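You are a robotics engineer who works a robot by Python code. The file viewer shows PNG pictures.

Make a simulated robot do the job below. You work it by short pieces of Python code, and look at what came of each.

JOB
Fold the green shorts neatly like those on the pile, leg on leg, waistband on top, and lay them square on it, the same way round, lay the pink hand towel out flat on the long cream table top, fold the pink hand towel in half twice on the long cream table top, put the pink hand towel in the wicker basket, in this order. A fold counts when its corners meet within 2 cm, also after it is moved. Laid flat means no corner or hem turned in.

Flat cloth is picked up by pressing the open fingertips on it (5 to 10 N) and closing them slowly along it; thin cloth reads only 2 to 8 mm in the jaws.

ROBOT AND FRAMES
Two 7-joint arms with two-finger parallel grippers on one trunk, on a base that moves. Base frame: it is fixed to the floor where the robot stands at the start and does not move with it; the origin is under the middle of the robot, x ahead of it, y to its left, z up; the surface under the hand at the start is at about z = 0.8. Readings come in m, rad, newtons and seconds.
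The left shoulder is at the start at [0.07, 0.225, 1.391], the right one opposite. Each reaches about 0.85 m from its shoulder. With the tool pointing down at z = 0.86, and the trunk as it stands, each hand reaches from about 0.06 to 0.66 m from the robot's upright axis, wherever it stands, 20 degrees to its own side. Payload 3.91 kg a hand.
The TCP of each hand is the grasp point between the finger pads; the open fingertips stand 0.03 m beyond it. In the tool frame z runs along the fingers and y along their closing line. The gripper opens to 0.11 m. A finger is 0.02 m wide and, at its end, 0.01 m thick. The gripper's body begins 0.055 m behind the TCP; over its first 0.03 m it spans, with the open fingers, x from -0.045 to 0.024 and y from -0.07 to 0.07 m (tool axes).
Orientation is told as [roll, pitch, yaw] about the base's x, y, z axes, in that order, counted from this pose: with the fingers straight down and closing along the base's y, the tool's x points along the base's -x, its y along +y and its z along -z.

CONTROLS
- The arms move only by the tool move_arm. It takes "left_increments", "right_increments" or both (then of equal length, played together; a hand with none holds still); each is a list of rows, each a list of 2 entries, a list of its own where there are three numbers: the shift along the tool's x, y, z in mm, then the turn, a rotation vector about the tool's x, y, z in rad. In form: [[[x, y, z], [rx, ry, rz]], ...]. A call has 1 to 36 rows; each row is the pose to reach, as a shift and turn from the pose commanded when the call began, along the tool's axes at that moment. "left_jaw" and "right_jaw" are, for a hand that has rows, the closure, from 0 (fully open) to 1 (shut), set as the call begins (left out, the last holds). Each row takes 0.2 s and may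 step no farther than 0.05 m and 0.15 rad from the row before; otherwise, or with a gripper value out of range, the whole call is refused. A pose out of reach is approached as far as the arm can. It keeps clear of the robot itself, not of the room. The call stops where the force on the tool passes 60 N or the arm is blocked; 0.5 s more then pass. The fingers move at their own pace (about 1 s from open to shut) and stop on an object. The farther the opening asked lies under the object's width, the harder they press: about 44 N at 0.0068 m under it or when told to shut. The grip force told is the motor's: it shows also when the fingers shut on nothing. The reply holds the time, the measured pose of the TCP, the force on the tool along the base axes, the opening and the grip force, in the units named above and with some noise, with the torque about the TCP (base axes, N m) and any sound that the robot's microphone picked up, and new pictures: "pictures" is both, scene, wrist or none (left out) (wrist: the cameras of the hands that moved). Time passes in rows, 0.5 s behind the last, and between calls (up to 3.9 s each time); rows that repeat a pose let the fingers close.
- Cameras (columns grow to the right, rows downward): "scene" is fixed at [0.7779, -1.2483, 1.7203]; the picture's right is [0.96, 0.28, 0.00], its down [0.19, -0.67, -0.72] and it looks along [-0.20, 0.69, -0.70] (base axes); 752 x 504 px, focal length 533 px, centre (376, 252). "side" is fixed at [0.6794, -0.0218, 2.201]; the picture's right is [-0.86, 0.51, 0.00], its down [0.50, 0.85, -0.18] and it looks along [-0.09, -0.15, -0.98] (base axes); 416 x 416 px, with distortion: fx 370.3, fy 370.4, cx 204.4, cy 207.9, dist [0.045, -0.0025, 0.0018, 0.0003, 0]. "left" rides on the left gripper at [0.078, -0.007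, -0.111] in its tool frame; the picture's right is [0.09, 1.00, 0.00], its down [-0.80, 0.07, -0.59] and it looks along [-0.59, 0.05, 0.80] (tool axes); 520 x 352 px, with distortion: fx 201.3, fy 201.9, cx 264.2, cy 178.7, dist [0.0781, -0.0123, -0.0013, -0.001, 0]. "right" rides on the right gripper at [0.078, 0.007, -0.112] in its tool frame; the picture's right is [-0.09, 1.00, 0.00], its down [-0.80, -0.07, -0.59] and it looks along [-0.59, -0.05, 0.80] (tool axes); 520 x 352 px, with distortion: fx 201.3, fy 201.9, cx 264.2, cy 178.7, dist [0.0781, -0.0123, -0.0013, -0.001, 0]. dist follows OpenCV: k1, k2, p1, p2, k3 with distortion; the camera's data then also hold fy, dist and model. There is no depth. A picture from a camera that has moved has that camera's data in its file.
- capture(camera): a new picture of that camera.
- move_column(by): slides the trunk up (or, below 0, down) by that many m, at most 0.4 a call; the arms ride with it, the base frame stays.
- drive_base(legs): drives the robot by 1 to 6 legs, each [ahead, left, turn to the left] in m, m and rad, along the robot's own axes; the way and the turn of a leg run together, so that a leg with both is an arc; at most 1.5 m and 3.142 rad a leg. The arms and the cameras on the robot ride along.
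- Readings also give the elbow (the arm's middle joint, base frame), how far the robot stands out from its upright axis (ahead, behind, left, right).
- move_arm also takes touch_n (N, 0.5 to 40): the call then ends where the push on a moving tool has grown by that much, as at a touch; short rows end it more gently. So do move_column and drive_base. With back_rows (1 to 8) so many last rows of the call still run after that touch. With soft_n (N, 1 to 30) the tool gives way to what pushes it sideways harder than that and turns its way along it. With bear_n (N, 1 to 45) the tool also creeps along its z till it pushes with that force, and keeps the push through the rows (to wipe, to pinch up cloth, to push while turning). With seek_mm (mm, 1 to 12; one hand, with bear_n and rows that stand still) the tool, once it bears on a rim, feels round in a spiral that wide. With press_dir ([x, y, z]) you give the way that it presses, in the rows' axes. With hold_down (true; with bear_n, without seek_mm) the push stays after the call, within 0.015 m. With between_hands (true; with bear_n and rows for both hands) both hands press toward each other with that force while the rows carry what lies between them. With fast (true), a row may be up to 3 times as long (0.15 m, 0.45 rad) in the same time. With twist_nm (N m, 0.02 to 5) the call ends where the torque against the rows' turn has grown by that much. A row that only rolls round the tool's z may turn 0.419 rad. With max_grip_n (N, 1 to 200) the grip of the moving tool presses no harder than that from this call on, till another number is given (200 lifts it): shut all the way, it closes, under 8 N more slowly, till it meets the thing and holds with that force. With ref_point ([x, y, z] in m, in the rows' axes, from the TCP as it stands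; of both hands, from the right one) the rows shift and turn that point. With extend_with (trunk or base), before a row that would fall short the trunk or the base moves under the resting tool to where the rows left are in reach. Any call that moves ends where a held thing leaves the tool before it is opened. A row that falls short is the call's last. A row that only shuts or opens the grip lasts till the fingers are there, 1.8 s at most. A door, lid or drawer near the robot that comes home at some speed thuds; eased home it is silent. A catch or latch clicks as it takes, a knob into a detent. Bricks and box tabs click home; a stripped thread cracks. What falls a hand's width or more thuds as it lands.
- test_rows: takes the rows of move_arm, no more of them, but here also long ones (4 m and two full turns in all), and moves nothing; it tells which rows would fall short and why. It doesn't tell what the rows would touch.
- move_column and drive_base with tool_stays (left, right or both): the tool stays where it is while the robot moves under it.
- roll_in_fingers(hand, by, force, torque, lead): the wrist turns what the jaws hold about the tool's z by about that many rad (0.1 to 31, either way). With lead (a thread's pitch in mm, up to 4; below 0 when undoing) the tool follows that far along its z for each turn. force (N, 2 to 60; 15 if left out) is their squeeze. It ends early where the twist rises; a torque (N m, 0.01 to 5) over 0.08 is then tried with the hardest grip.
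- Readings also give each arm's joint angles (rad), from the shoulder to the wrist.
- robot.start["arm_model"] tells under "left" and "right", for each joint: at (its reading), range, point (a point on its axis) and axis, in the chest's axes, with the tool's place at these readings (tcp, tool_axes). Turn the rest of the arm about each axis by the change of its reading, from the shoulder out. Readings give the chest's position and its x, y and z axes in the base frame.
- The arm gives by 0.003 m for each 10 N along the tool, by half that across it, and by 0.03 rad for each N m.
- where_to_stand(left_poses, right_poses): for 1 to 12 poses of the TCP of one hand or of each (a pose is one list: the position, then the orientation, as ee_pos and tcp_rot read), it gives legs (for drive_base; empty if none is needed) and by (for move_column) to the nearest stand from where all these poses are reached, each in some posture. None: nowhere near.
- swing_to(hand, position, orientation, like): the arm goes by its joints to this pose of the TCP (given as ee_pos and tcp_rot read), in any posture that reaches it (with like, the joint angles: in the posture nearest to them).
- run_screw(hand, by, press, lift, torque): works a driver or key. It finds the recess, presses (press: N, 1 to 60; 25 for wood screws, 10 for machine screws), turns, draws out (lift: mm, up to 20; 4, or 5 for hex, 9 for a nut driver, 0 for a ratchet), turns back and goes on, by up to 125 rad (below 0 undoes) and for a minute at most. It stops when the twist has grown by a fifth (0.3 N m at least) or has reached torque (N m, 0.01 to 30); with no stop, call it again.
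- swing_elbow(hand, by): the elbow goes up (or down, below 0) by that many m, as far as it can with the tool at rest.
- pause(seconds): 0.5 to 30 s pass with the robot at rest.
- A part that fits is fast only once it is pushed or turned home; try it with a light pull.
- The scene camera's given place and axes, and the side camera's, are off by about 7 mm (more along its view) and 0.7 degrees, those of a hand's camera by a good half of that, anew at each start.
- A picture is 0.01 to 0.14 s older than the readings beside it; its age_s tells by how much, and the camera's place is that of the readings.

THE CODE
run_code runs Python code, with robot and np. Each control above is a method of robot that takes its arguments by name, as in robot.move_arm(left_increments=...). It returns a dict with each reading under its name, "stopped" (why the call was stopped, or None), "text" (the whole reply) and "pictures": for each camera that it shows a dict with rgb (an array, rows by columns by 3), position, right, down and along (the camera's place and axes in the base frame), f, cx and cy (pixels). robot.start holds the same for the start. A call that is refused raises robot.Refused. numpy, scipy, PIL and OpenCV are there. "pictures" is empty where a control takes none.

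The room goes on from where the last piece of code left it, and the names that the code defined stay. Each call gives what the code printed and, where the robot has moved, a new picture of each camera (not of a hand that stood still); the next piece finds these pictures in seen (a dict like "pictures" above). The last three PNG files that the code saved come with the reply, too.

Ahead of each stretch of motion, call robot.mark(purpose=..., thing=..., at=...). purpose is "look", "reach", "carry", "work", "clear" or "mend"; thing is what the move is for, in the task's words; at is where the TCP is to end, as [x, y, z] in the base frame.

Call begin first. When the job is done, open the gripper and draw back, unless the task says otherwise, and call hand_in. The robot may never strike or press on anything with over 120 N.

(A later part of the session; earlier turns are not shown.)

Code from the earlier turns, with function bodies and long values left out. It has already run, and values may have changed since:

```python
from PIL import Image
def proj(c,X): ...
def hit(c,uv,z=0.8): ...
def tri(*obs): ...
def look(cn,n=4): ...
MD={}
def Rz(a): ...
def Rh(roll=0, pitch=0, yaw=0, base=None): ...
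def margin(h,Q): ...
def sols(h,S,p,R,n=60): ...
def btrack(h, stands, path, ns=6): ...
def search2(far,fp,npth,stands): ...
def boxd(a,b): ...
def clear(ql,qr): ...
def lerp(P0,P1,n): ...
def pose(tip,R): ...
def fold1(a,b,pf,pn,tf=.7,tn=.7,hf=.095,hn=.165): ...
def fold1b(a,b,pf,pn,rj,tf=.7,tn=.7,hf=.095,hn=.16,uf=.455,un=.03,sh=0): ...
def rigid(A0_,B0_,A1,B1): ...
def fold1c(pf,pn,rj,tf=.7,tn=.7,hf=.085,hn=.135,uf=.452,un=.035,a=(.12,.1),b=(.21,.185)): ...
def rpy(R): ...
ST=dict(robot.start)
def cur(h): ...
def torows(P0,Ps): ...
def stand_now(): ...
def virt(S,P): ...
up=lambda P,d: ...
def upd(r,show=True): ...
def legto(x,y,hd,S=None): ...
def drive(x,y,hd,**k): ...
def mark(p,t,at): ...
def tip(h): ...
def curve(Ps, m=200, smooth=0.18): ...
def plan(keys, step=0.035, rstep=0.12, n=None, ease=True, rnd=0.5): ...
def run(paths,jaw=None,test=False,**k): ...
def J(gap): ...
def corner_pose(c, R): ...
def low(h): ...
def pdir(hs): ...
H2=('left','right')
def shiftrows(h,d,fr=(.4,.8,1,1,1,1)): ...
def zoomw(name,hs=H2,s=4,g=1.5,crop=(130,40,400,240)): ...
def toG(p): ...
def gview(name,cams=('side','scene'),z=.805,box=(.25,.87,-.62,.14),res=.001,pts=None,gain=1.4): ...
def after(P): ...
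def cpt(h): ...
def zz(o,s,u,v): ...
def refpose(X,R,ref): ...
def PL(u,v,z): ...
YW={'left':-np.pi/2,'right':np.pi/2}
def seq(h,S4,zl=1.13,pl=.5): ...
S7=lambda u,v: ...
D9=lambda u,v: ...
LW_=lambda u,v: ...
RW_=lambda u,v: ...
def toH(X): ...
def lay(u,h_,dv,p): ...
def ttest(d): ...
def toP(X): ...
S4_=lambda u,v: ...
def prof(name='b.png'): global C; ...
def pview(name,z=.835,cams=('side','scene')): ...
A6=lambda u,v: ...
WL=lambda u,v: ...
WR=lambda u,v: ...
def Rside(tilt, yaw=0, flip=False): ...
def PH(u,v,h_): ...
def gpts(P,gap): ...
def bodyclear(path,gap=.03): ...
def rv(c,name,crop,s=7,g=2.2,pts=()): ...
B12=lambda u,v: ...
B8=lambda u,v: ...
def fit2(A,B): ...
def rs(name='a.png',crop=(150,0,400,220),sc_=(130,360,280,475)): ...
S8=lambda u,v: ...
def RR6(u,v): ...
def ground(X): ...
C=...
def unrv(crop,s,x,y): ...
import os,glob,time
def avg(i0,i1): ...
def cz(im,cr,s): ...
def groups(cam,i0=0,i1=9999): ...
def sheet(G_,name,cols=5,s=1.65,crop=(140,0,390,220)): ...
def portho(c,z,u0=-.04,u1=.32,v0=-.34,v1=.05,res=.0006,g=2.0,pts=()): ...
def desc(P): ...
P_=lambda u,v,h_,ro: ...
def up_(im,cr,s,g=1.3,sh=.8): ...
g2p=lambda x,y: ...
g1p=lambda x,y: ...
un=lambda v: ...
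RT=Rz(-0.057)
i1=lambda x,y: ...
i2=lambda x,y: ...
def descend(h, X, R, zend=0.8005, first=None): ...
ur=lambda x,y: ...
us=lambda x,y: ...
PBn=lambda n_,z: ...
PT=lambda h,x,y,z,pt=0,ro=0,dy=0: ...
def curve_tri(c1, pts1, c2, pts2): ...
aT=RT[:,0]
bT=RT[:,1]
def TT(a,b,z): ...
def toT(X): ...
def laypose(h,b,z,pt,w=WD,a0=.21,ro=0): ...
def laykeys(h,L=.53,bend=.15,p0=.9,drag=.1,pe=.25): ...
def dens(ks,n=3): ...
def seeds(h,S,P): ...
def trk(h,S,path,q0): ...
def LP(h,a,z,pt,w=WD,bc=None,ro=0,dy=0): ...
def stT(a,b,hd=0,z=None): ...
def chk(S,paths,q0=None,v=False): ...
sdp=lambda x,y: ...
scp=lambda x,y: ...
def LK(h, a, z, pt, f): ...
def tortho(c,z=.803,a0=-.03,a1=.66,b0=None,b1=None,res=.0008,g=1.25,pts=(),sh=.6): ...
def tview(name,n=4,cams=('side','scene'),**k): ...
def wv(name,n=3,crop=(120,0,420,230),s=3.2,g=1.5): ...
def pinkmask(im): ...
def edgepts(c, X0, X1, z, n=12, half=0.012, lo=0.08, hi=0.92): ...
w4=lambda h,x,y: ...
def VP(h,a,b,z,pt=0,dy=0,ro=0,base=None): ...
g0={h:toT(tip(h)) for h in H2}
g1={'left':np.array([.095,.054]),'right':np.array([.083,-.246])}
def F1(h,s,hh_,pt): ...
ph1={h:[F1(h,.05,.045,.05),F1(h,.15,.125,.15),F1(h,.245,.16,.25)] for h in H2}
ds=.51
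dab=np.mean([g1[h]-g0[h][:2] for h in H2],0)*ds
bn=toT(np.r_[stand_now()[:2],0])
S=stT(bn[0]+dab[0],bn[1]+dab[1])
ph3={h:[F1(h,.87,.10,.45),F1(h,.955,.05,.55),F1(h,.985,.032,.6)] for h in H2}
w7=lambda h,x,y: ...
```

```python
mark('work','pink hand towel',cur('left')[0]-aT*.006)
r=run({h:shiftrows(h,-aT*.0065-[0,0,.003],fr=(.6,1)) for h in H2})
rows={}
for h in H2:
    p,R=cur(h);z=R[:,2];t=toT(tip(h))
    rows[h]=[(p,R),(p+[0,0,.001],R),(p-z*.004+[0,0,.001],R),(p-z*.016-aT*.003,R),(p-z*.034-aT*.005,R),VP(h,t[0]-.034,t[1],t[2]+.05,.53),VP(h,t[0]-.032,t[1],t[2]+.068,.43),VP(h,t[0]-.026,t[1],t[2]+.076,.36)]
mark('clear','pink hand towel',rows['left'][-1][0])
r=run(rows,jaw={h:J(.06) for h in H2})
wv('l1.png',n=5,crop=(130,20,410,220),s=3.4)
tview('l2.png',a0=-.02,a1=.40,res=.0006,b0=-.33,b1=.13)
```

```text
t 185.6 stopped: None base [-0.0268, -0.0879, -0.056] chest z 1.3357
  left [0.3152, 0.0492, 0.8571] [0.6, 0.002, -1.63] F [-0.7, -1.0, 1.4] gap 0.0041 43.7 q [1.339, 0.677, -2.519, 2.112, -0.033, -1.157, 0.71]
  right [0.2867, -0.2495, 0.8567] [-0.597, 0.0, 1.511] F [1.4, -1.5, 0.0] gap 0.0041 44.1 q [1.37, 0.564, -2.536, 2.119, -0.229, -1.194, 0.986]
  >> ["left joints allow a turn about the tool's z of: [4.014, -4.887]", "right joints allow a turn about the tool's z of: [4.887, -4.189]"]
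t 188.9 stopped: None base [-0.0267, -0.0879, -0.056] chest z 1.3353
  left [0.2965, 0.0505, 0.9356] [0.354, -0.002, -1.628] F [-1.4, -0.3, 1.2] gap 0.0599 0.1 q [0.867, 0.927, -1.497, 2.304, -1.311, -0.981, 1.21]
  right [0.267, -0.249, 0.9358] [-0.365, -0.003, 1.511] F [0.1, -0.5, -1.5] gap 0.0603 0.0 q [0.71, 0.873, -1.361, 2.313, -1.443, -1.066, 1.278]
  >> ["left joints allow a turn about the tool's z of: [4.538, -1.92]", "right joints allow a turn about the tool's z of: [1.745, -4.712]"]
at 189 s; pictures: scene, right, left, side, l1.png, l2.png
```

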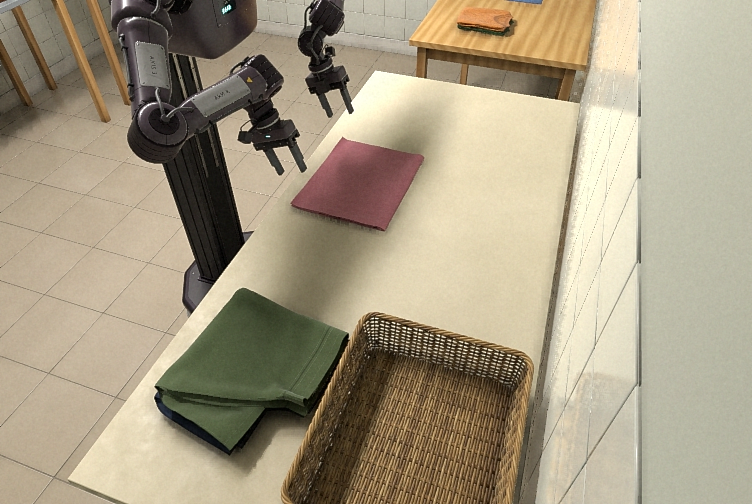

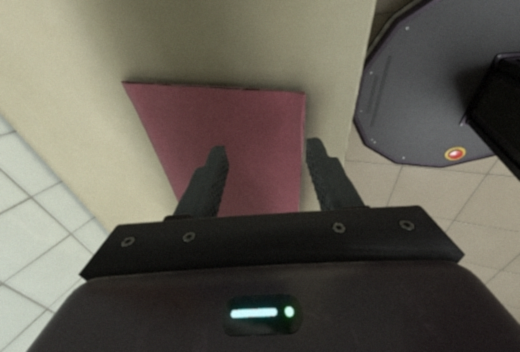

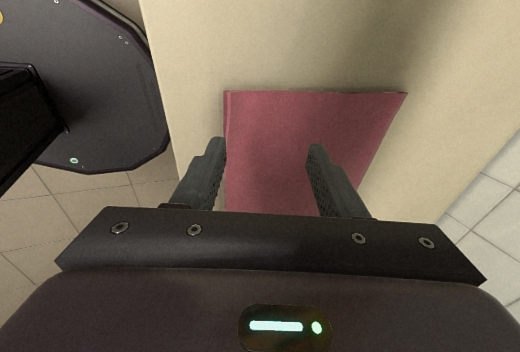

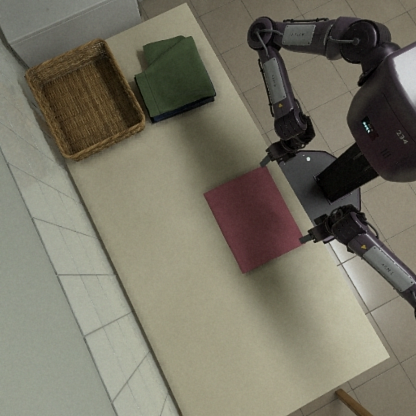

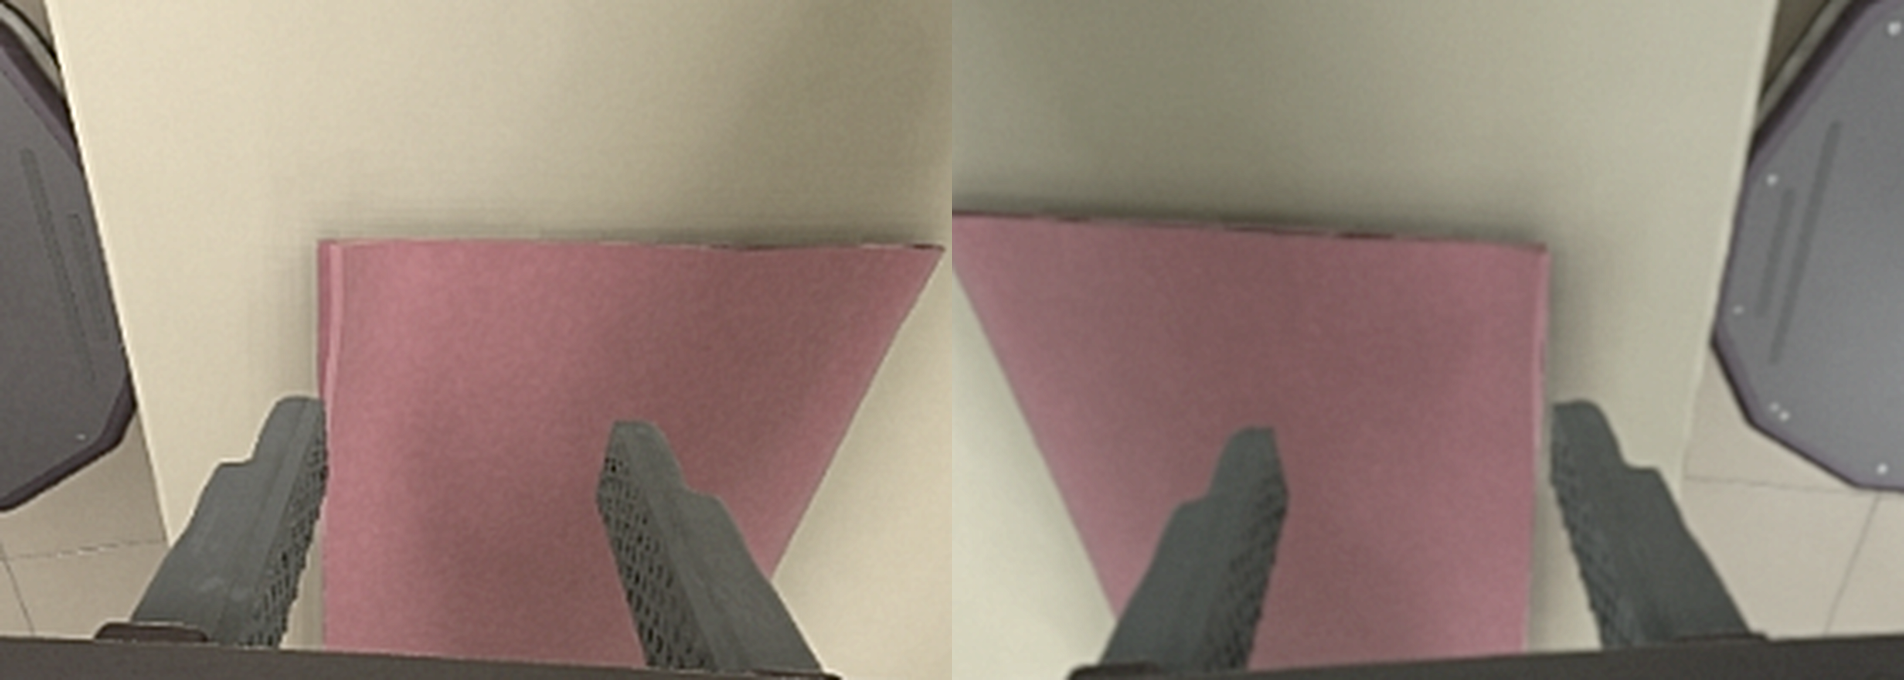

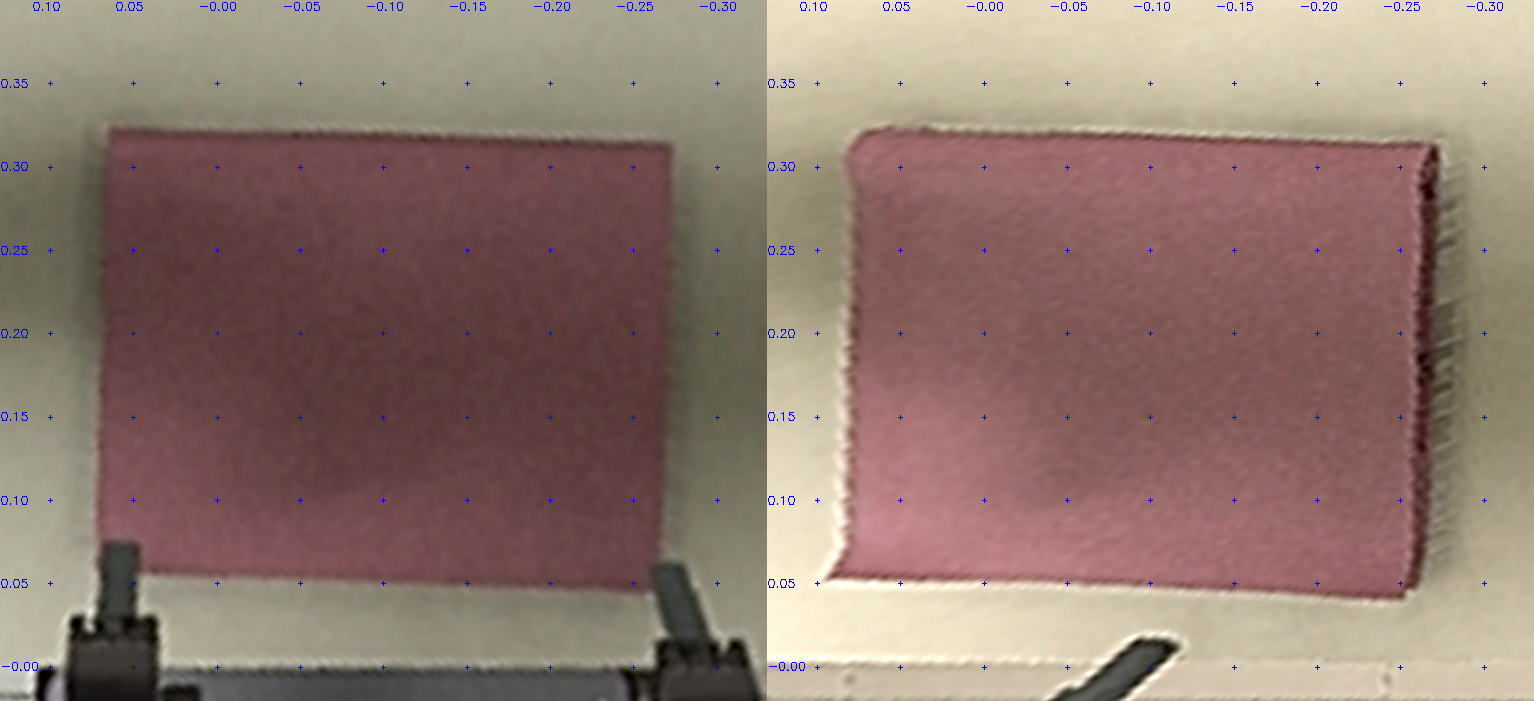

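```python
for cn in('side','scene'):C[cn]=look(cn,8)
so=lambda x,y,a1=.40,b1=.13,res=.0006,off=767:proj(C['scene'],TT(a1-y*res,b1-(x-off)*res,.803))
for nm,h,p,q in[('D','left',(336,243),(829,578)),('C','right',(1541,254),(1403,597))]:
    o=tri((C[h],w7(h,*p)),(C['scene'],so(*q)));print(nm,toT(o[0]).round(4),o[1])
print('A',toT(hit(C['left'],w7('left',318,240),.803)),'B',toT(hit(C['right'],w7('right',1548,244),.803)))
for z in (.807,):
    e=np.array([toT(x) for x in edgepts(C['side'],TT(.322,.065,z),TT(.06,.072,z),z,n=6,lo=.06,hi=.85)]);print([tuple(x) for x in e[:,:2].round(4).tolist()])
    e=np.array([toT(x) for x in edgepts(C['side'],TT(.05,-.265,z),TT(.314,-.272,z),z,n=6,lo=.12,hi=.94)]);print([tuple(x) for x in e[:,:2].round(4).tolist()])
Image.fromarray(np.hstack([tortho(C[cn],z=z,a0=.33,a1=.77,b0=-1.0,b1=-.55,res=.0007,g=1.6) for cn,z in(('side',.808),('scene',.808),('side',.89))])).save('l3.png')
```

```text
D [0.0618 0.0727 0.8171] [array([ 0., -0.]), array([-0., -0.])]
C [ 0.0501 -0.2653  0.8162] [array([ 0.1, -0.1]), array([ 0., -0.])]
A [0.0593 0.07   0.803 ] B [ 0.0508 -0.2645  0.803 ]
[(0.3063, 0.0657), (0.2649, 0.067), (0.2235, 0.0676), (0.1821, 0.069), (0.1407, 0.0705), (0.0993, 0.0717)]
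[(0.0817, -0.2661), (0.125, -0.2677), (0.1682, -0.2696), (0.2115, -0.271), (0.2548, -0.2719), (0.2982, -0.2718)]
at 189 s; pictures: l3.png
```

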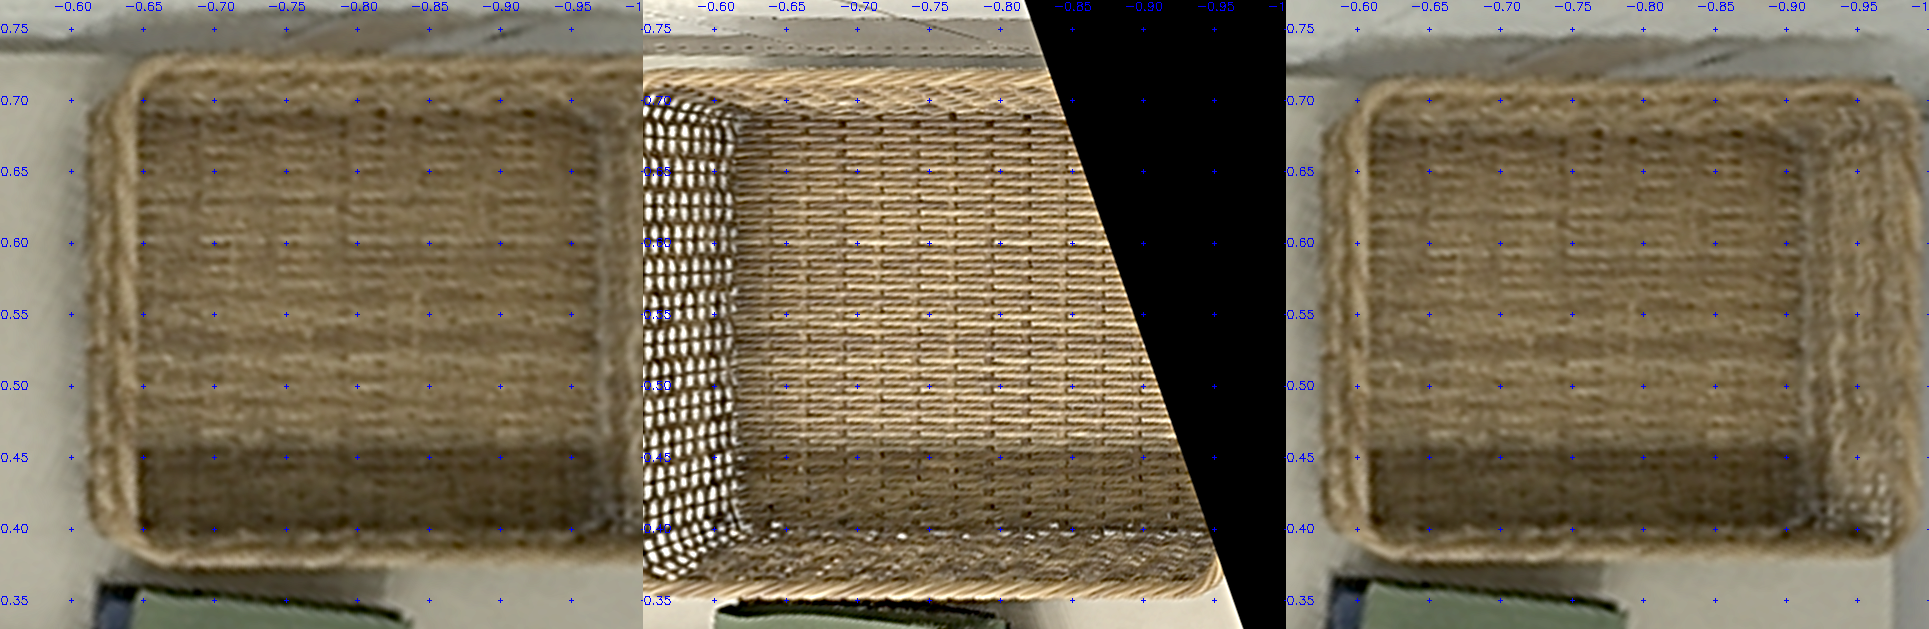

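```python
RL=RT@Rz(np.pi/2-.025)
AG={'left':.108,'right':.288}
def edgeb(a,side): return (.071-(a-.06)*.023) if side>0 else (-.265-(a-.05)*.027)
def P2(h,s,z,pt,off=0.0,ro=0):
    # s=0 at the +b edge, s=1 at the -b edge, along the line across the towel
    a0=AG[h];a1=a0-.0095;b0=edgeb(a0,1);b1=edgeb(a1,-1)
    return pose(TT(a0+(a1-a0)*s,b0+(b1-b0)*s+off,z),Rh(ro,pt,YW[h],RL))
def f2keys(h): return [P2(h,.08,.89,0),P2(h,.06,.803,-.1),P2(h,.2,.86,0),P2(h,.5,.93,.2),P2(h,.78,.875,.45),P2(h,.88,.835,.6),P2(h,1.0,.90,.4),P2(h,.6,.87,-.1),P2(h,.58,.81,-.18),P2(h,.62,1.03,0)]
t0=time.time();out=[]
for hd in(.5,.8,1.1):
  for a_ in(-.10,-.18,-.26):
    for b_ in(-.33,-.41,-.49):
        S=stT(a_,b_,hd);Qs={};Es={}
        for h in H2:
            pth=dens(f2keys(h),2);Q,E=trk(h,S,pth,ST[h+'_joint angles']);Qs[h]=Q[0];Es[h]=round(float(E[0]),3)
        if max(Es.values())<.01:
            cl=np.min([clear(a,b) for a,b in zip(Qs['left'],Qs['right'])],0).round(3)
            print(hd,a_,b_,Es,cl,{h:(round(float(margin(h,q)),2),round(float(q[:,3].min()),2)) for h,q in Qs.items()})
print(time.time()-t0)
```

```text
7.906075477600098
at 189 s; pictures: none, as the robot has not moved
```

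```python
def best_track(h,S,pth,k0=0):
    q0=sols(h,S,*pth[k0],n=30)[0]
    if not len(q0): return None,9
    q0=np.array(q0);Q1,E1=trk(h,S,pth[k0::-1],q0);Q2,E2=trk(h,S,pth[k0:],q0);E=np.maximum(E1,E2)
    Q=np.concatenate([Q1[:,::-1],Q2[:,1:]],1);i=(E+.002*np.linalg.norm(Q[:,0]-np.array(ST[h+'_joint angles']),axis=1)).argmin();return Q[i],E[i]
t0=time.time()
for hd in(.5,.8,1.1):
  for a_ in(-.10,-.18,-.26):
    for b_ in(-.30,-.40,-.48):
        S=stT(a_,b_,hd);Qs={};Es={}
        for h in H2:
            Qs[h],e=best_track(h,S,dens(f2keys(h),2),6);Es[h]=round(float(e),3)
        ok=max(Es.values())<.02
        print(hd,a_,b_,Es,*( (np.min([clear(a,b) for a,b in zip(Qs['left'],Qs['right'])],0).round(3),{h:(round(float(margin(h,q)),2),round(float(q[:,3].min()),2)) for h,q in Qs.items()}) if ok else ()))
print(time.time()-t0,MD['left']['rng'].round(2).tolist())
```

```text
0.5 -0.1 -0.3 {'left': 0.056, 'right': 0.067}
0.5 -0.1 -0.4 {'left': 0.053, 'right': 0.175}
0.5 -0.1 -0.48 {'left': 0.03, 'right': 1.014}
0.5 -0.18 -0.3 {'left': 0.069, 'right': 0.049}
0.5 -0.18 -0.4 {'left': 0.019, 'right': 0.129}
0.5 -0.18 -0.48 {'left': 0.0, 'right': 1.012}
0.5 -0.26 -0.3 {'left': 0.052, 'right': 0.101}
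0.5 -0.26 -0.4 {'left': 0.026, 'right': 1.0}
0.5 -0.26 -0.48 {'left': 0.0, 'right': 0.229}
0.8 -0.1 -0.3 {'left': 0.058, 'right': 0.0}
0.8 -0.1 -0.4 {'left': 0.047, 'right': 0.042}
0.8 -0.1 -0.48 {'left': 0.008, 'right': 0.096}
0.8 -0.18 -0.3 {'left': 0.054, 'right': 0.0}
0.8 -0.18 -0.4 {'left': 0.051, 'right': 0.076}
0.8 -0.18 -0.48 {'left': 0.014, 'right': 0.141}
0.8 -0.26 -0.3 {'left': 0.035, 'right': 0.027}
0.8 -0.26 -0.4 {'left': 0.035, 'right': 0.071}
0.8 -0.26 -0.48 {'left': 0.03, 'right': 1.0}
1.1 -0.1 -0.3 {'left': 0.056, 'right': 0.125}
1.1 -0.1 -0.4 {'left': 0.056, 'right': 0.0}
1.1 -0.1 -0.48 {'left': 0.027, 'right': 0.057}
1.1 -0.18 -0.3 {'left': 0.043, 'right': 0.0}
1.1 -0.18 -0.4 {'left': 0.04, 'right': 0.008}
1.1 -0.18 -0.48 {'left': 0.033, 'right': 0.077}
1.1 -0.26 -0.3 {'left': 9.0, 'right': 0.0}
1.1 -0.26 -0.4 {'left': 9.0, 'right': 0.046}
1.1 -0.26 -0.48 {'left': 9.0, 'right': 0.07}
10.649087190628052 [[-1.15, 2.97], [-0.4, 2.57], [-2.57, 2.57], [0.03, 2.51], [-1.47, 1.47], [-2.01, 2.01], [-3.0, 3.0]]
at 189 s; pictures: none, as the robot has not moved
```

```python
def kA(h): return [P2(h,.08,.89,0),P2(h,.06,.80,-.1),P2(h,.2,.86,0),P2(h,.30,.90,.15)]
def kB(h,pt=.55): return [P2(h,.70,.90,.15),P2(h,.80,.865,pt*.7),P2(h,.88,.835,pt),P2(h,.98,.89,pt*.6),P2(h,.62,.87,-.1),P2(h,.58,.808,-.18),P2(h,.62,1.03,0)]
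def rep(S,kf,k0):
    Qs={};Es={}
    for h in H2:
        Qs[h],e=best_track(h,S,dens(kf(h),2),k0);Es[h]=round(float(e),3)
    if max(Es.values())>.003:return Es
    return Es,np.min([clear(a,b) for a,b in zip(Qs['left'],Qs['right'])],0).round(3),{h:(round(float(margin(h,q)),2),round(float(q[:,3].min()),2)) for h,q in Qs.items()}
t0=time.time()
for hd in(.55,.75,.95):
  for a_ in(-.12,-.2,-.28):
    for b_ in(-.24,-.32):
        print(hd,a_,b_,'A',rep(stT(a_,b_,hd),kA,4),'B',rep(stT(a_,b_-.135,hd),kB,8))
print(time.time()-t0)
```

```text
0.55 -0.12 -0.24 A ({'left': 0.0, 'right': 0.0}, array([0.07 , 0.062]), {'left': (0.14, 1.73), 'right': (0.09, 0.41)}) B {'left': 0.035, 'right': 0.0}
0.55 -0.12 -0.32 A {'left': 0.0, 'right': 0.034} B {'left': 0.016, 'right': 0.02}
0.55 -0.2 -0.24 A ({'left': 0.0, 'right': 0.0}, array([0.053, 0.045]), {'left': (0.14, 1.45), 'right': (0.17, 0.39)}) B {'left': 0.028, 'right': 0.002}
0.55 -0.2 -0.32 A {'left': 0.0, 'right': 0.061} B {'left': 0.0, 'right': 1.0}
0.55 -0.28 -0.24 A {'left': 0.0, 'right': 0.025} B {'left': 0.037, 'right': 0.005}
0.55 -0.28 -0.32 A {'left': 0.0, 'right': 9.0} B {'left': 0.001, 'right': 9.0}
0.75 -0.12 -0.24 A ({'left': 0.0, 'right': 0.0}, array([0.07 , 0.063]), {'left': (0.15, 1.56), 'right': (0.24, 0.91)}) B {'left': 0.057, 'right': 0.0}
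0.75 -0.12 -0.32 A ({'left': 0.0, 'right': 0.0}, array([0.07 , 0.053]), {'left': (0.17, 1.45), 'right': (0.18, 0.56)}) B {'left': 0.006, 'right': 0.0}
0.75 -0.2 -0.24 A ({'left': 0.0, 'right': 0.0}, array([0.07 , 0.118]), {'left': (0.14, 1.23), 'right': (0.22, 0.53)}) B {'left': 0.05, 'right': 0.0}
0.75 -0.2 -0.32 A ({'left': 0.0, 'right': 0.002}, array([0.063, 0.058]), {'left': (0.17, 1.09), 'right': (0.09, 0.12)}) B {'left': 0.013, 'right': 0.023}
0.75 -0.28 -0.24 A ({'left': 0.0, 'right': 0.0}, array([0.034, 0.072]), {'left': (0.09, 0.69), 'right': (0.28, 0.37)}) B {'left': 0.033, 'right': 0.001}
0.75 -0.28 -0.32 A {'left': 0.0, 'right': 0.059} B {'left': 0.029, 'right': 0.044}
0.95 -0.12 -0.24 A ({'left': 0.0, 'right': 0.0}, array([0.07 , 0.054]), {'left': (0.14, 1.38), 'right': (0.25, 1.2)}) B {'left': 0.057, 'right': 0.0}
0.95 -0.12 -0.32 A ({'left': 0.0, 'right': 0.0}, array([0.07 , 0.114]), {'left': (0.18, 1.23), 'right': (0.23, 0.7)}) B {'left': 0.022, 'right': 0.0}
0.95 -0.2 -0.24 A ({'left': 0.0, 'right': 0.0}, array([0.07 , 0.102]), {'left': (0.1, 0.95), 'right': (0.24, 0.97)}) B {'left': 0.044, 'right': 0.0}
0.95 -0.2 -0.32 A ({'left': 0.0, 'right': 0.0}, array([0.048, 0.124]), {'left': (0.14, 0.74), 'right': (0.25, 0.33)}) B {'left': 0.04, 'right': 0.0}
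0.95 -0.28 -0.24 A {'left': 9.0, 'right': 0.0} B {'left': 9.0, 'right': 0.0}
0.95 -0.28 -0.32 A {'left': 0.007, 'right': 0.001} B {'left': 1.0, 'right': 0.004}
9.197422504425049
at 189 s; pictures: none, as the robot has not moved
```

```python
t0=time.time()
for hd in(.75,.95,1.1):
  for a_ in(-.07,-.13):
    for b_ in(-.46,-.51):
        print(hd,a_,b_,'A',rep(stT(a_,b_+.16,hd),kA,4)[1:] if isinstance(rep(stT(a_,b_+.16,hd),kA,4),tuple) else 'no')
        for pt in(.3,.5):print('     B',pt,rep(stT(a_,b_,hd),lambda h:kB(h,pt),8))
print(time.time()-t0)
```

```text
0.75 -0.07 -0.46 A (array([0.07 , 0.067]), {'left': (0.16, 1.65), 'right': (0.2, 0.55)})
     B 0.3 ({'left': 0.0, 'right': 0.0}, array([0.058, 0.023]), {'left': (0.09, 1.67), 'right': (0.15, 0.53)})
     B 0.5 {'left': 0.005, 'right': 0.0}
0.75 -0.07 -0.51 A (array([0.07 , 0.044]), {'left': (0.16, 1.55), 'right': (0.1, 0.44)})
     B 0.3 {'left': 0.0, 'right': 0.024}
     B 0.5 {'left': 0.0, 'right': 0.024}
0.75 -0.13 -0.46 A (array([0.057, 0.099]), {'left': (0.17, 1.45), 'right': (0.1, 0.32)})
     B 0.3 ({'left': 0.0, 'right': 0.0}, array([0.05 , 0.061]), {'left': (0.1, 1.48), 'right': (0.08, 0.38)})
     B 0.5 ({'left': 0.0, 'right': 0.0}, array([0.049, 0.038]), {'left': (0.04, 1.48), 'right': (0.08, 0.38)})
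0.75 -0.13 -0.51 A (array([0.07 , 0.047]), {'left': (0.18, 1.34), 'right': (0.06, 0.15)})
     B 0.3 {'left': 0.0, 'right': 0.015}
     B 0.5 {'left': 0.0, 'right': 0.015}
0.95 -0.07 -0.46 A (array([0.07 , 0.072]), {'left': (0.18, 1.47), 'right': (0.25, 0.98)})
     B 0.3 ({'left': 0.0, 'right': 0.0}, array([0.062, 0.016]), {'left': (0.09, 1.5), 'right': (0.2, 0.98)})
     B 0.5 {'left': 0.005, 'right': 0.0}
0.95 -0.07 -0.51 A (array([0.07, 0.11]), {'left': (0.19, 1.35), 'right': (0.22, 0.55)})
     B 0.3 ({'left': 0.0, 'right': 0.0}, array([0.066, 0.055]), {'left': (0.14, 1.38), 'right': (0.16, 0.52)})
     B 0.5 ({'left': 0.0, 'right': 0.0}, array([0.059, 0.032]), {'left': (0.04, 1.38), 'right': (0.16, 0.52)})
0.95 -0.13 -0.46 A (array([0.07 , 0.105]), {'left': (0.17, 1.23), 'right': (0.24, 0.82)})
     B 0.3 ({'left': 0.0, 'right': 0.0}, array([0.068, 0.048]), {'left': (0.08, 1.26), 'right': (0.17, 0.83)})
     B 0.5 {'left': 0.011, 'right': 0.0}
0.95 -0.13 -0.51 A (array([0.059, 0.121]), {'left': (0.19, 1.1), 'right': (0.23, 0.32)})
     B 0.3 ({'left': 0.0, 'right': 0.0}, array([0.051, 0.086]), {'left': (0.14, 1.13), 'right': (0.17, 0.37)})
     B 0.5 ({'left': 0.0, 'right': 0.0}, array([0.051, 0.064]), {'left': (0.04, 1.13), 'right': (0.17, 0.37)})
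1.1 -0.07 -0.46 A (array([0.07 , 0.068]), {'left': (0.18, 1.32), 'right': (0.25, 1.19)})
     B 0.3 ({'left': 0.0, 'right': 0.0}, array([0.066, 0.006]), {'left': (0.08, 1.35), 'right': (0.16, 1.2)})
     B 0.5 {'left': 0.014, 'right': 0.0}
1.1 -0.07 -0.51 A (array([0.07, 0.11]), {'left': (0.2, 1.18), 'right': (0.24, 0.89)})
     B 0.3 ({'left': 0.0, 'right': 0.0}, array([0.07 , 0.051]), {'left': (0.14, 1.21), 'right': (0.17, 0.89)})
     B 0.5 ({'left': 0.0, 'right': 0.0}, array([0.06 , 0.023]), {'left': (0.04, 1.21), 'right': (0.17, 0.89)})
1.1 -0.13 -0.46 A (array([0.07 , 0.094]), {'left': (0.15, 1.03), 'right': (0.24, 1.07)})
     B 0.3 ({'left': 0.0, 'right': 0.0}, array([0.07 , 0.038]), {'left': (0.06, 1.07), 'right': (0.13, 1.08)})
     B 0.5 {'left': 0.021, 'right': 0.0}
1.1 -0.13 -0.51 A (array([0.07 , 0.131]), {'left': (0.18, 0.85), 'right': (0.23, 0.72)})
     B 0.3 ({'left': 0.0, 'right': 0.0}, array([0.07 , 0.075]), {'left': (0.12, 0.9), 'right': (0.14, 0.73)})
     B 0.5 ({'left': 0.0, 'right': 0.0}, array([0.067, 0.054]), {'left': (0.04, 0.9), 'right': (0.14, 0.73)})
13.326416015625
at 189 s; pictures: none, as the robot has not moved
```

```python
SA=stT(-.11,-.335,.98);SB=stT(-.114,-.485,.98)
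def G2(h,z): return P2(h,0,z,-.1,off=-.022)
mark('reach','pink hand towel',G2('left',.8037)[0])
r=drive(*SA[:3])
print([toT(tip(h)) for h in H2])
pth=plan({h:[P2(h,0,.885,-.02,off=-.035),G2(h,.842)] for h in H2},step=.035)
for h in H2: pth[h]=pth[h][:-1]+[G2(h,z) for z in(.838,.822,.812,.805,.8017)]
print(len(pth['left']),ttest(pth),chk(stand_now(),pth))
print(ttest({h:[P2(h,0,.885,-.02,off=-.035),G2(h,.80)]+kA(h)[2:]+[virt(SB,P) for P in kB(h,.4)] for h in H2}))
```

```text
t 191.9 stopped: None base [0.1038, -0.3241, 0.93] chest z 1.3353
  left [0.1679, 0.0214, 0.9358] [0.358, -0.002, -0.644] F [1.2, -0.6, 0.6] gap 0.0599 0.1 q [0.869, 0.925, -1.501, 2.304, -1.311, -0.984, 1.211]
  right [0.4009, -0.1682, 0.9362] [-0.367, -0.002, 2.499] F [1.9, 0.2, -1.5] gap 0.0603 0.0 q [0.712, 0.871, -1.365, 2.313, -1.443, -1.07, 1.279]
[array([-0.0614,  0.0263,  0.9077]), array([ 0.182 , -0.1494,  0.9082])]
14 every row is in reach ({'left': 0.0, 'right': 0.0}, array([0.07, 0.04]), {'left': 0.15, 'right': 0.13})
every row is in reach
at 192 s; pictures: scene, right, left, side
```

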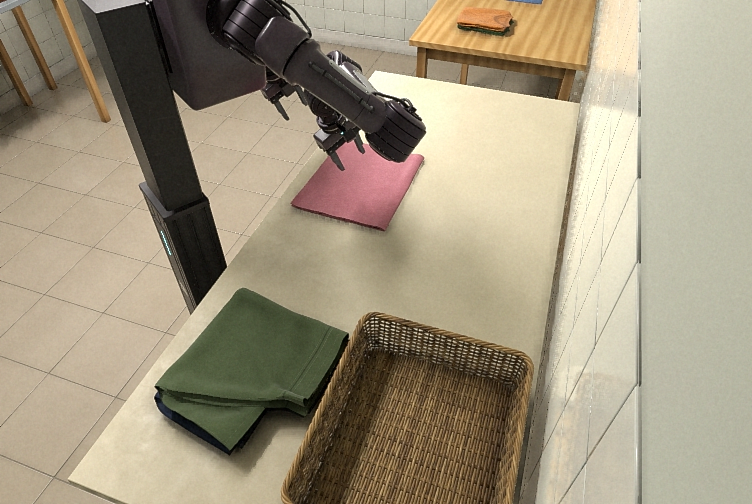

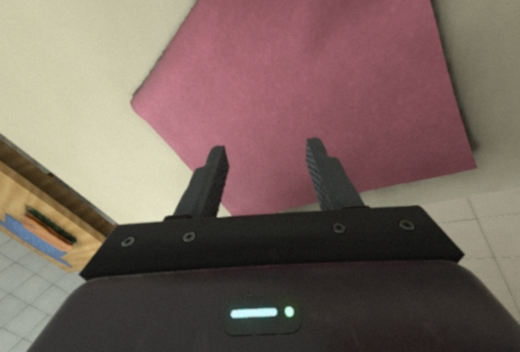

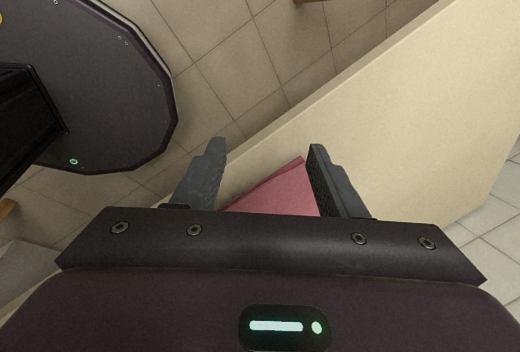

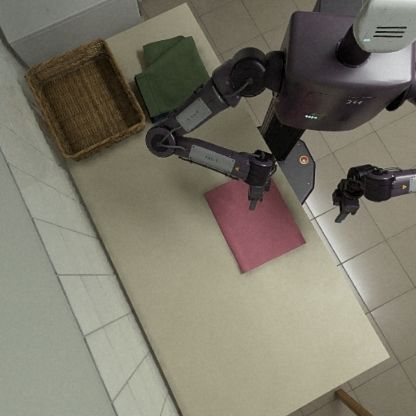

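```python
a=up_(look('left',6)['rgb'],(215,135,325,220),9,1.6,.8)
r=run(pth,jaw={h:J(.056) for h in H2})
print([toT(tip(h)) for h in H2])
wv('m2.png',n=4,crop=(160,50,380,220),s=4.2)
Image.fromarray(a).save('m1.png')
```

```text
t 194.9 stopped: None base [0.104, -0.3242, 0.93] chest z 1.3359
  left [0.3456, 0.0443, 0.8336] [-0.098, 0.002, -0.082] F [1.7, 2.1, 5.3] gap 0.0559 0.0 q [1.19, 0.218, -1.833, 1.25, -1.126, -0.15, 1.583]
  right [0.5255, 0.0304, 0.8343] [0.099, 0.002, 3.058] F [1.2, -0.5, 6.1] gap 0.0564 0.5 q [1.203, 0.188, -1.78, 0.812, -1.218, -0.073, 0.094]
  >> ["left joints allow a turn about the tool's z of: [5.061, -1.745]", "right joints allow a turn about the tool's z of: [5.585, -3.491]"]
[array([0.1087, 0.0476, 0.8037]), array([0.2892, 0.044 , 0.8044])]
at 195 s; pictures: scene, right, left, side, m2.png, m1.png
```

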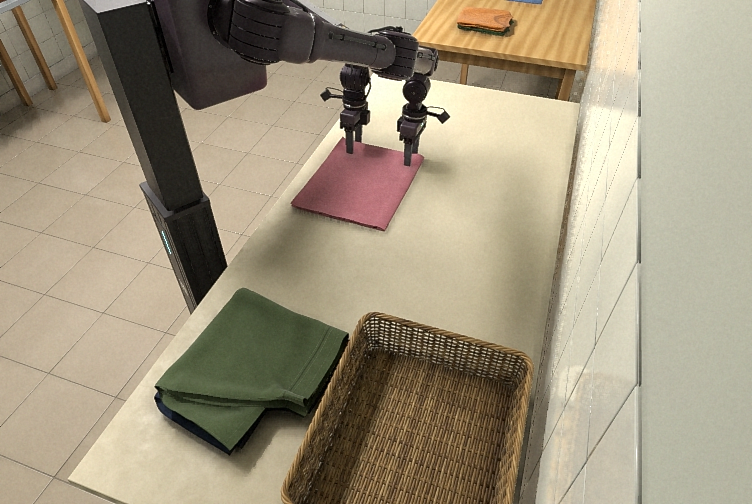

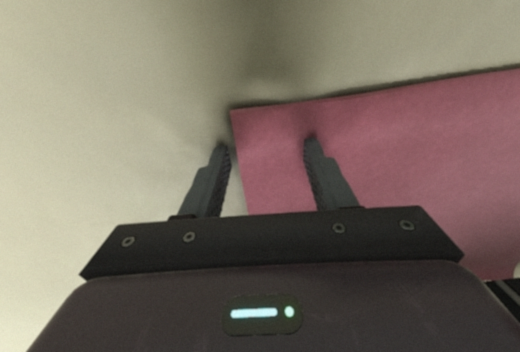

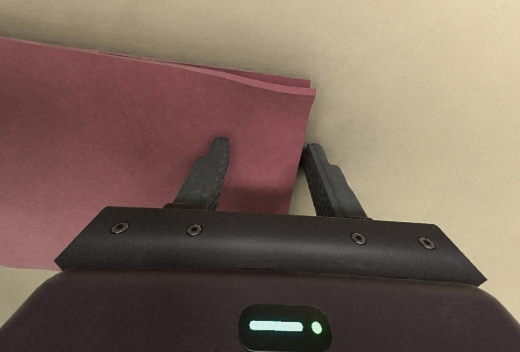

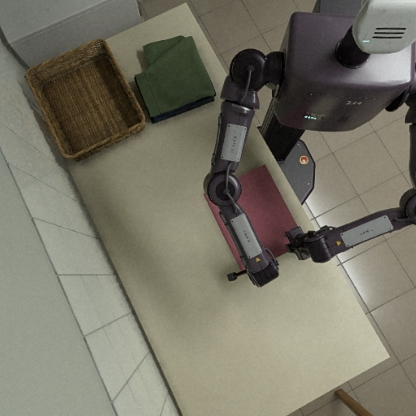

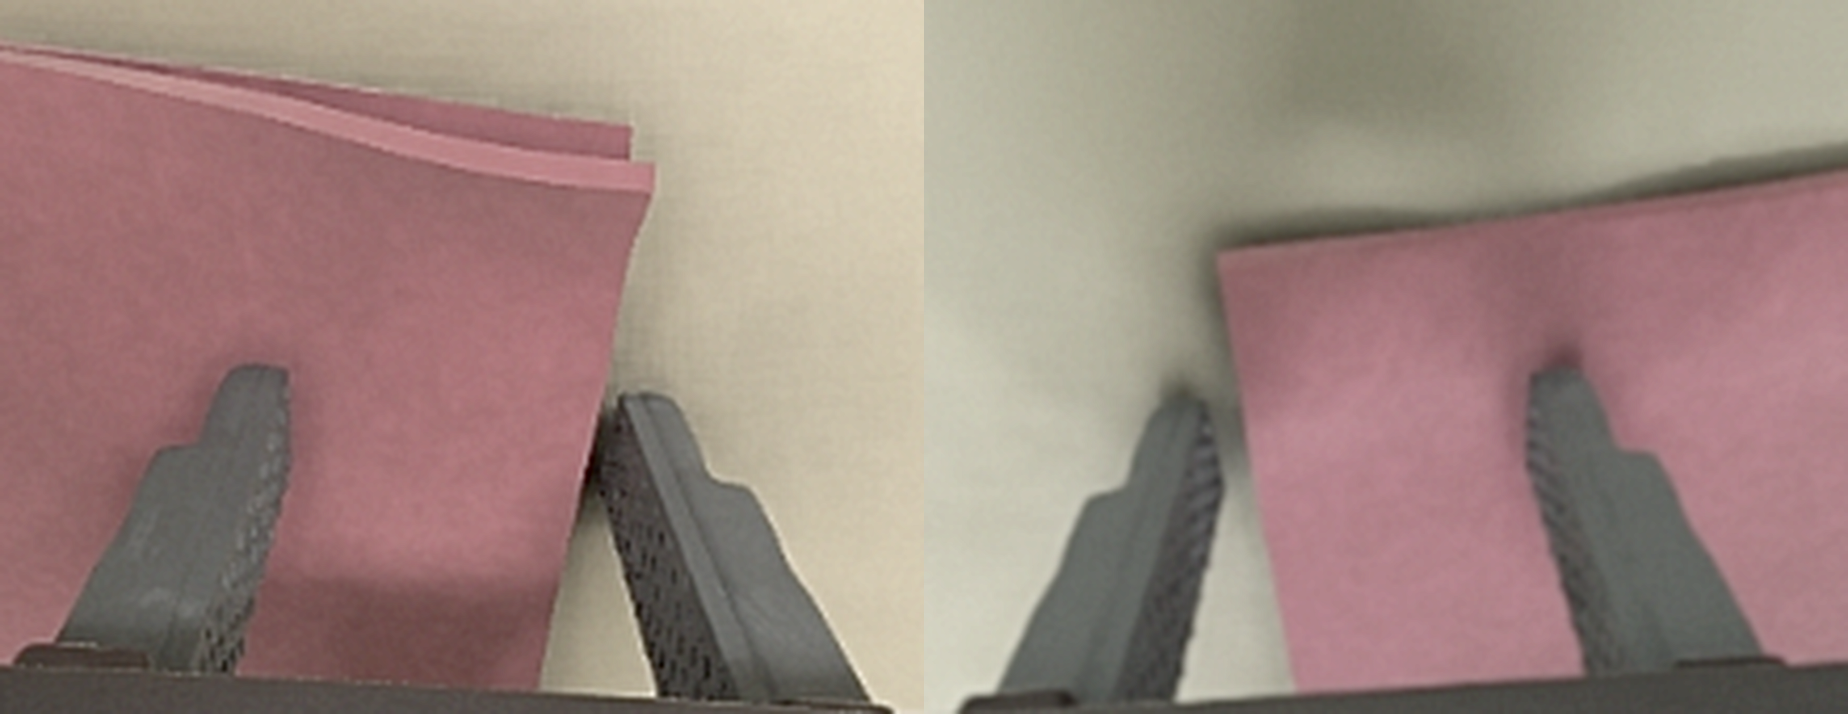

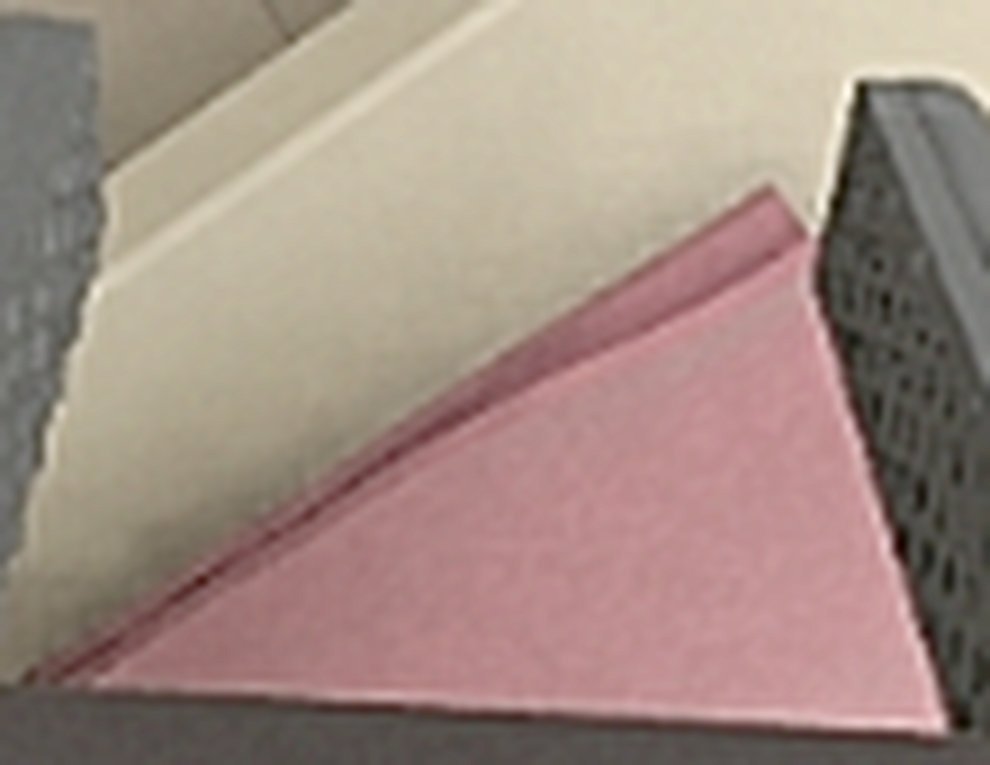

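```python
def yin(h,d):
    y=cur(h)[1][:,1];return y*np.sign(y@d)
mark('reach','pink hand towel',cur('left')[0]-bT*.023)
r=run({h:shiftrows(h,yin(h,-bT)*.023,fr=(.5,.95,1,1,1,1)) for h in H2},jaw={h:1 for h in H2},bear_n=7)
print([toT(tip(h)) for h in H2])
wv('m3.png',n=4,crop=(160,50,380,220),s=4.2)
tview('m4.png',a0=-.02,a1=.40,res=.0006,b0=-.33,b1=.13)
```

```text
t 197.5 stopped: None base [0.104, -0.3242, 0.93] chest z 1.3357
  left [0.345, 0.0216, 0.8345] [-0.099, -0.002, -0.084] F [1.9, 2.2, 9.4] gap 0.0083 37.7 q [1.173, 0.211, -1.822, 1.297, -1.133, -0.188, 1.628]
  right [0.5228, 0.0085, 0.8369] [0.106, 0.0, 3.063] F [1.4, -1.3, 10.8] gap 0.0098 37.7 q [1.199, 0.278, -1.763, 0.956, -1.23, -0.115, 0.136]
  >> ["left joints allow a turn about the tool's z of: [5.061, -1.571]", "right joints allow a turn about the tool's z of: [5.934, -3.665]"]
[array([0.1095, 0.0249, 0.8046]), array([0.2877, 0.0218, 0.8071])]
at 198 s; pictures: scene, right, left, side, m3.png, m4.png
```

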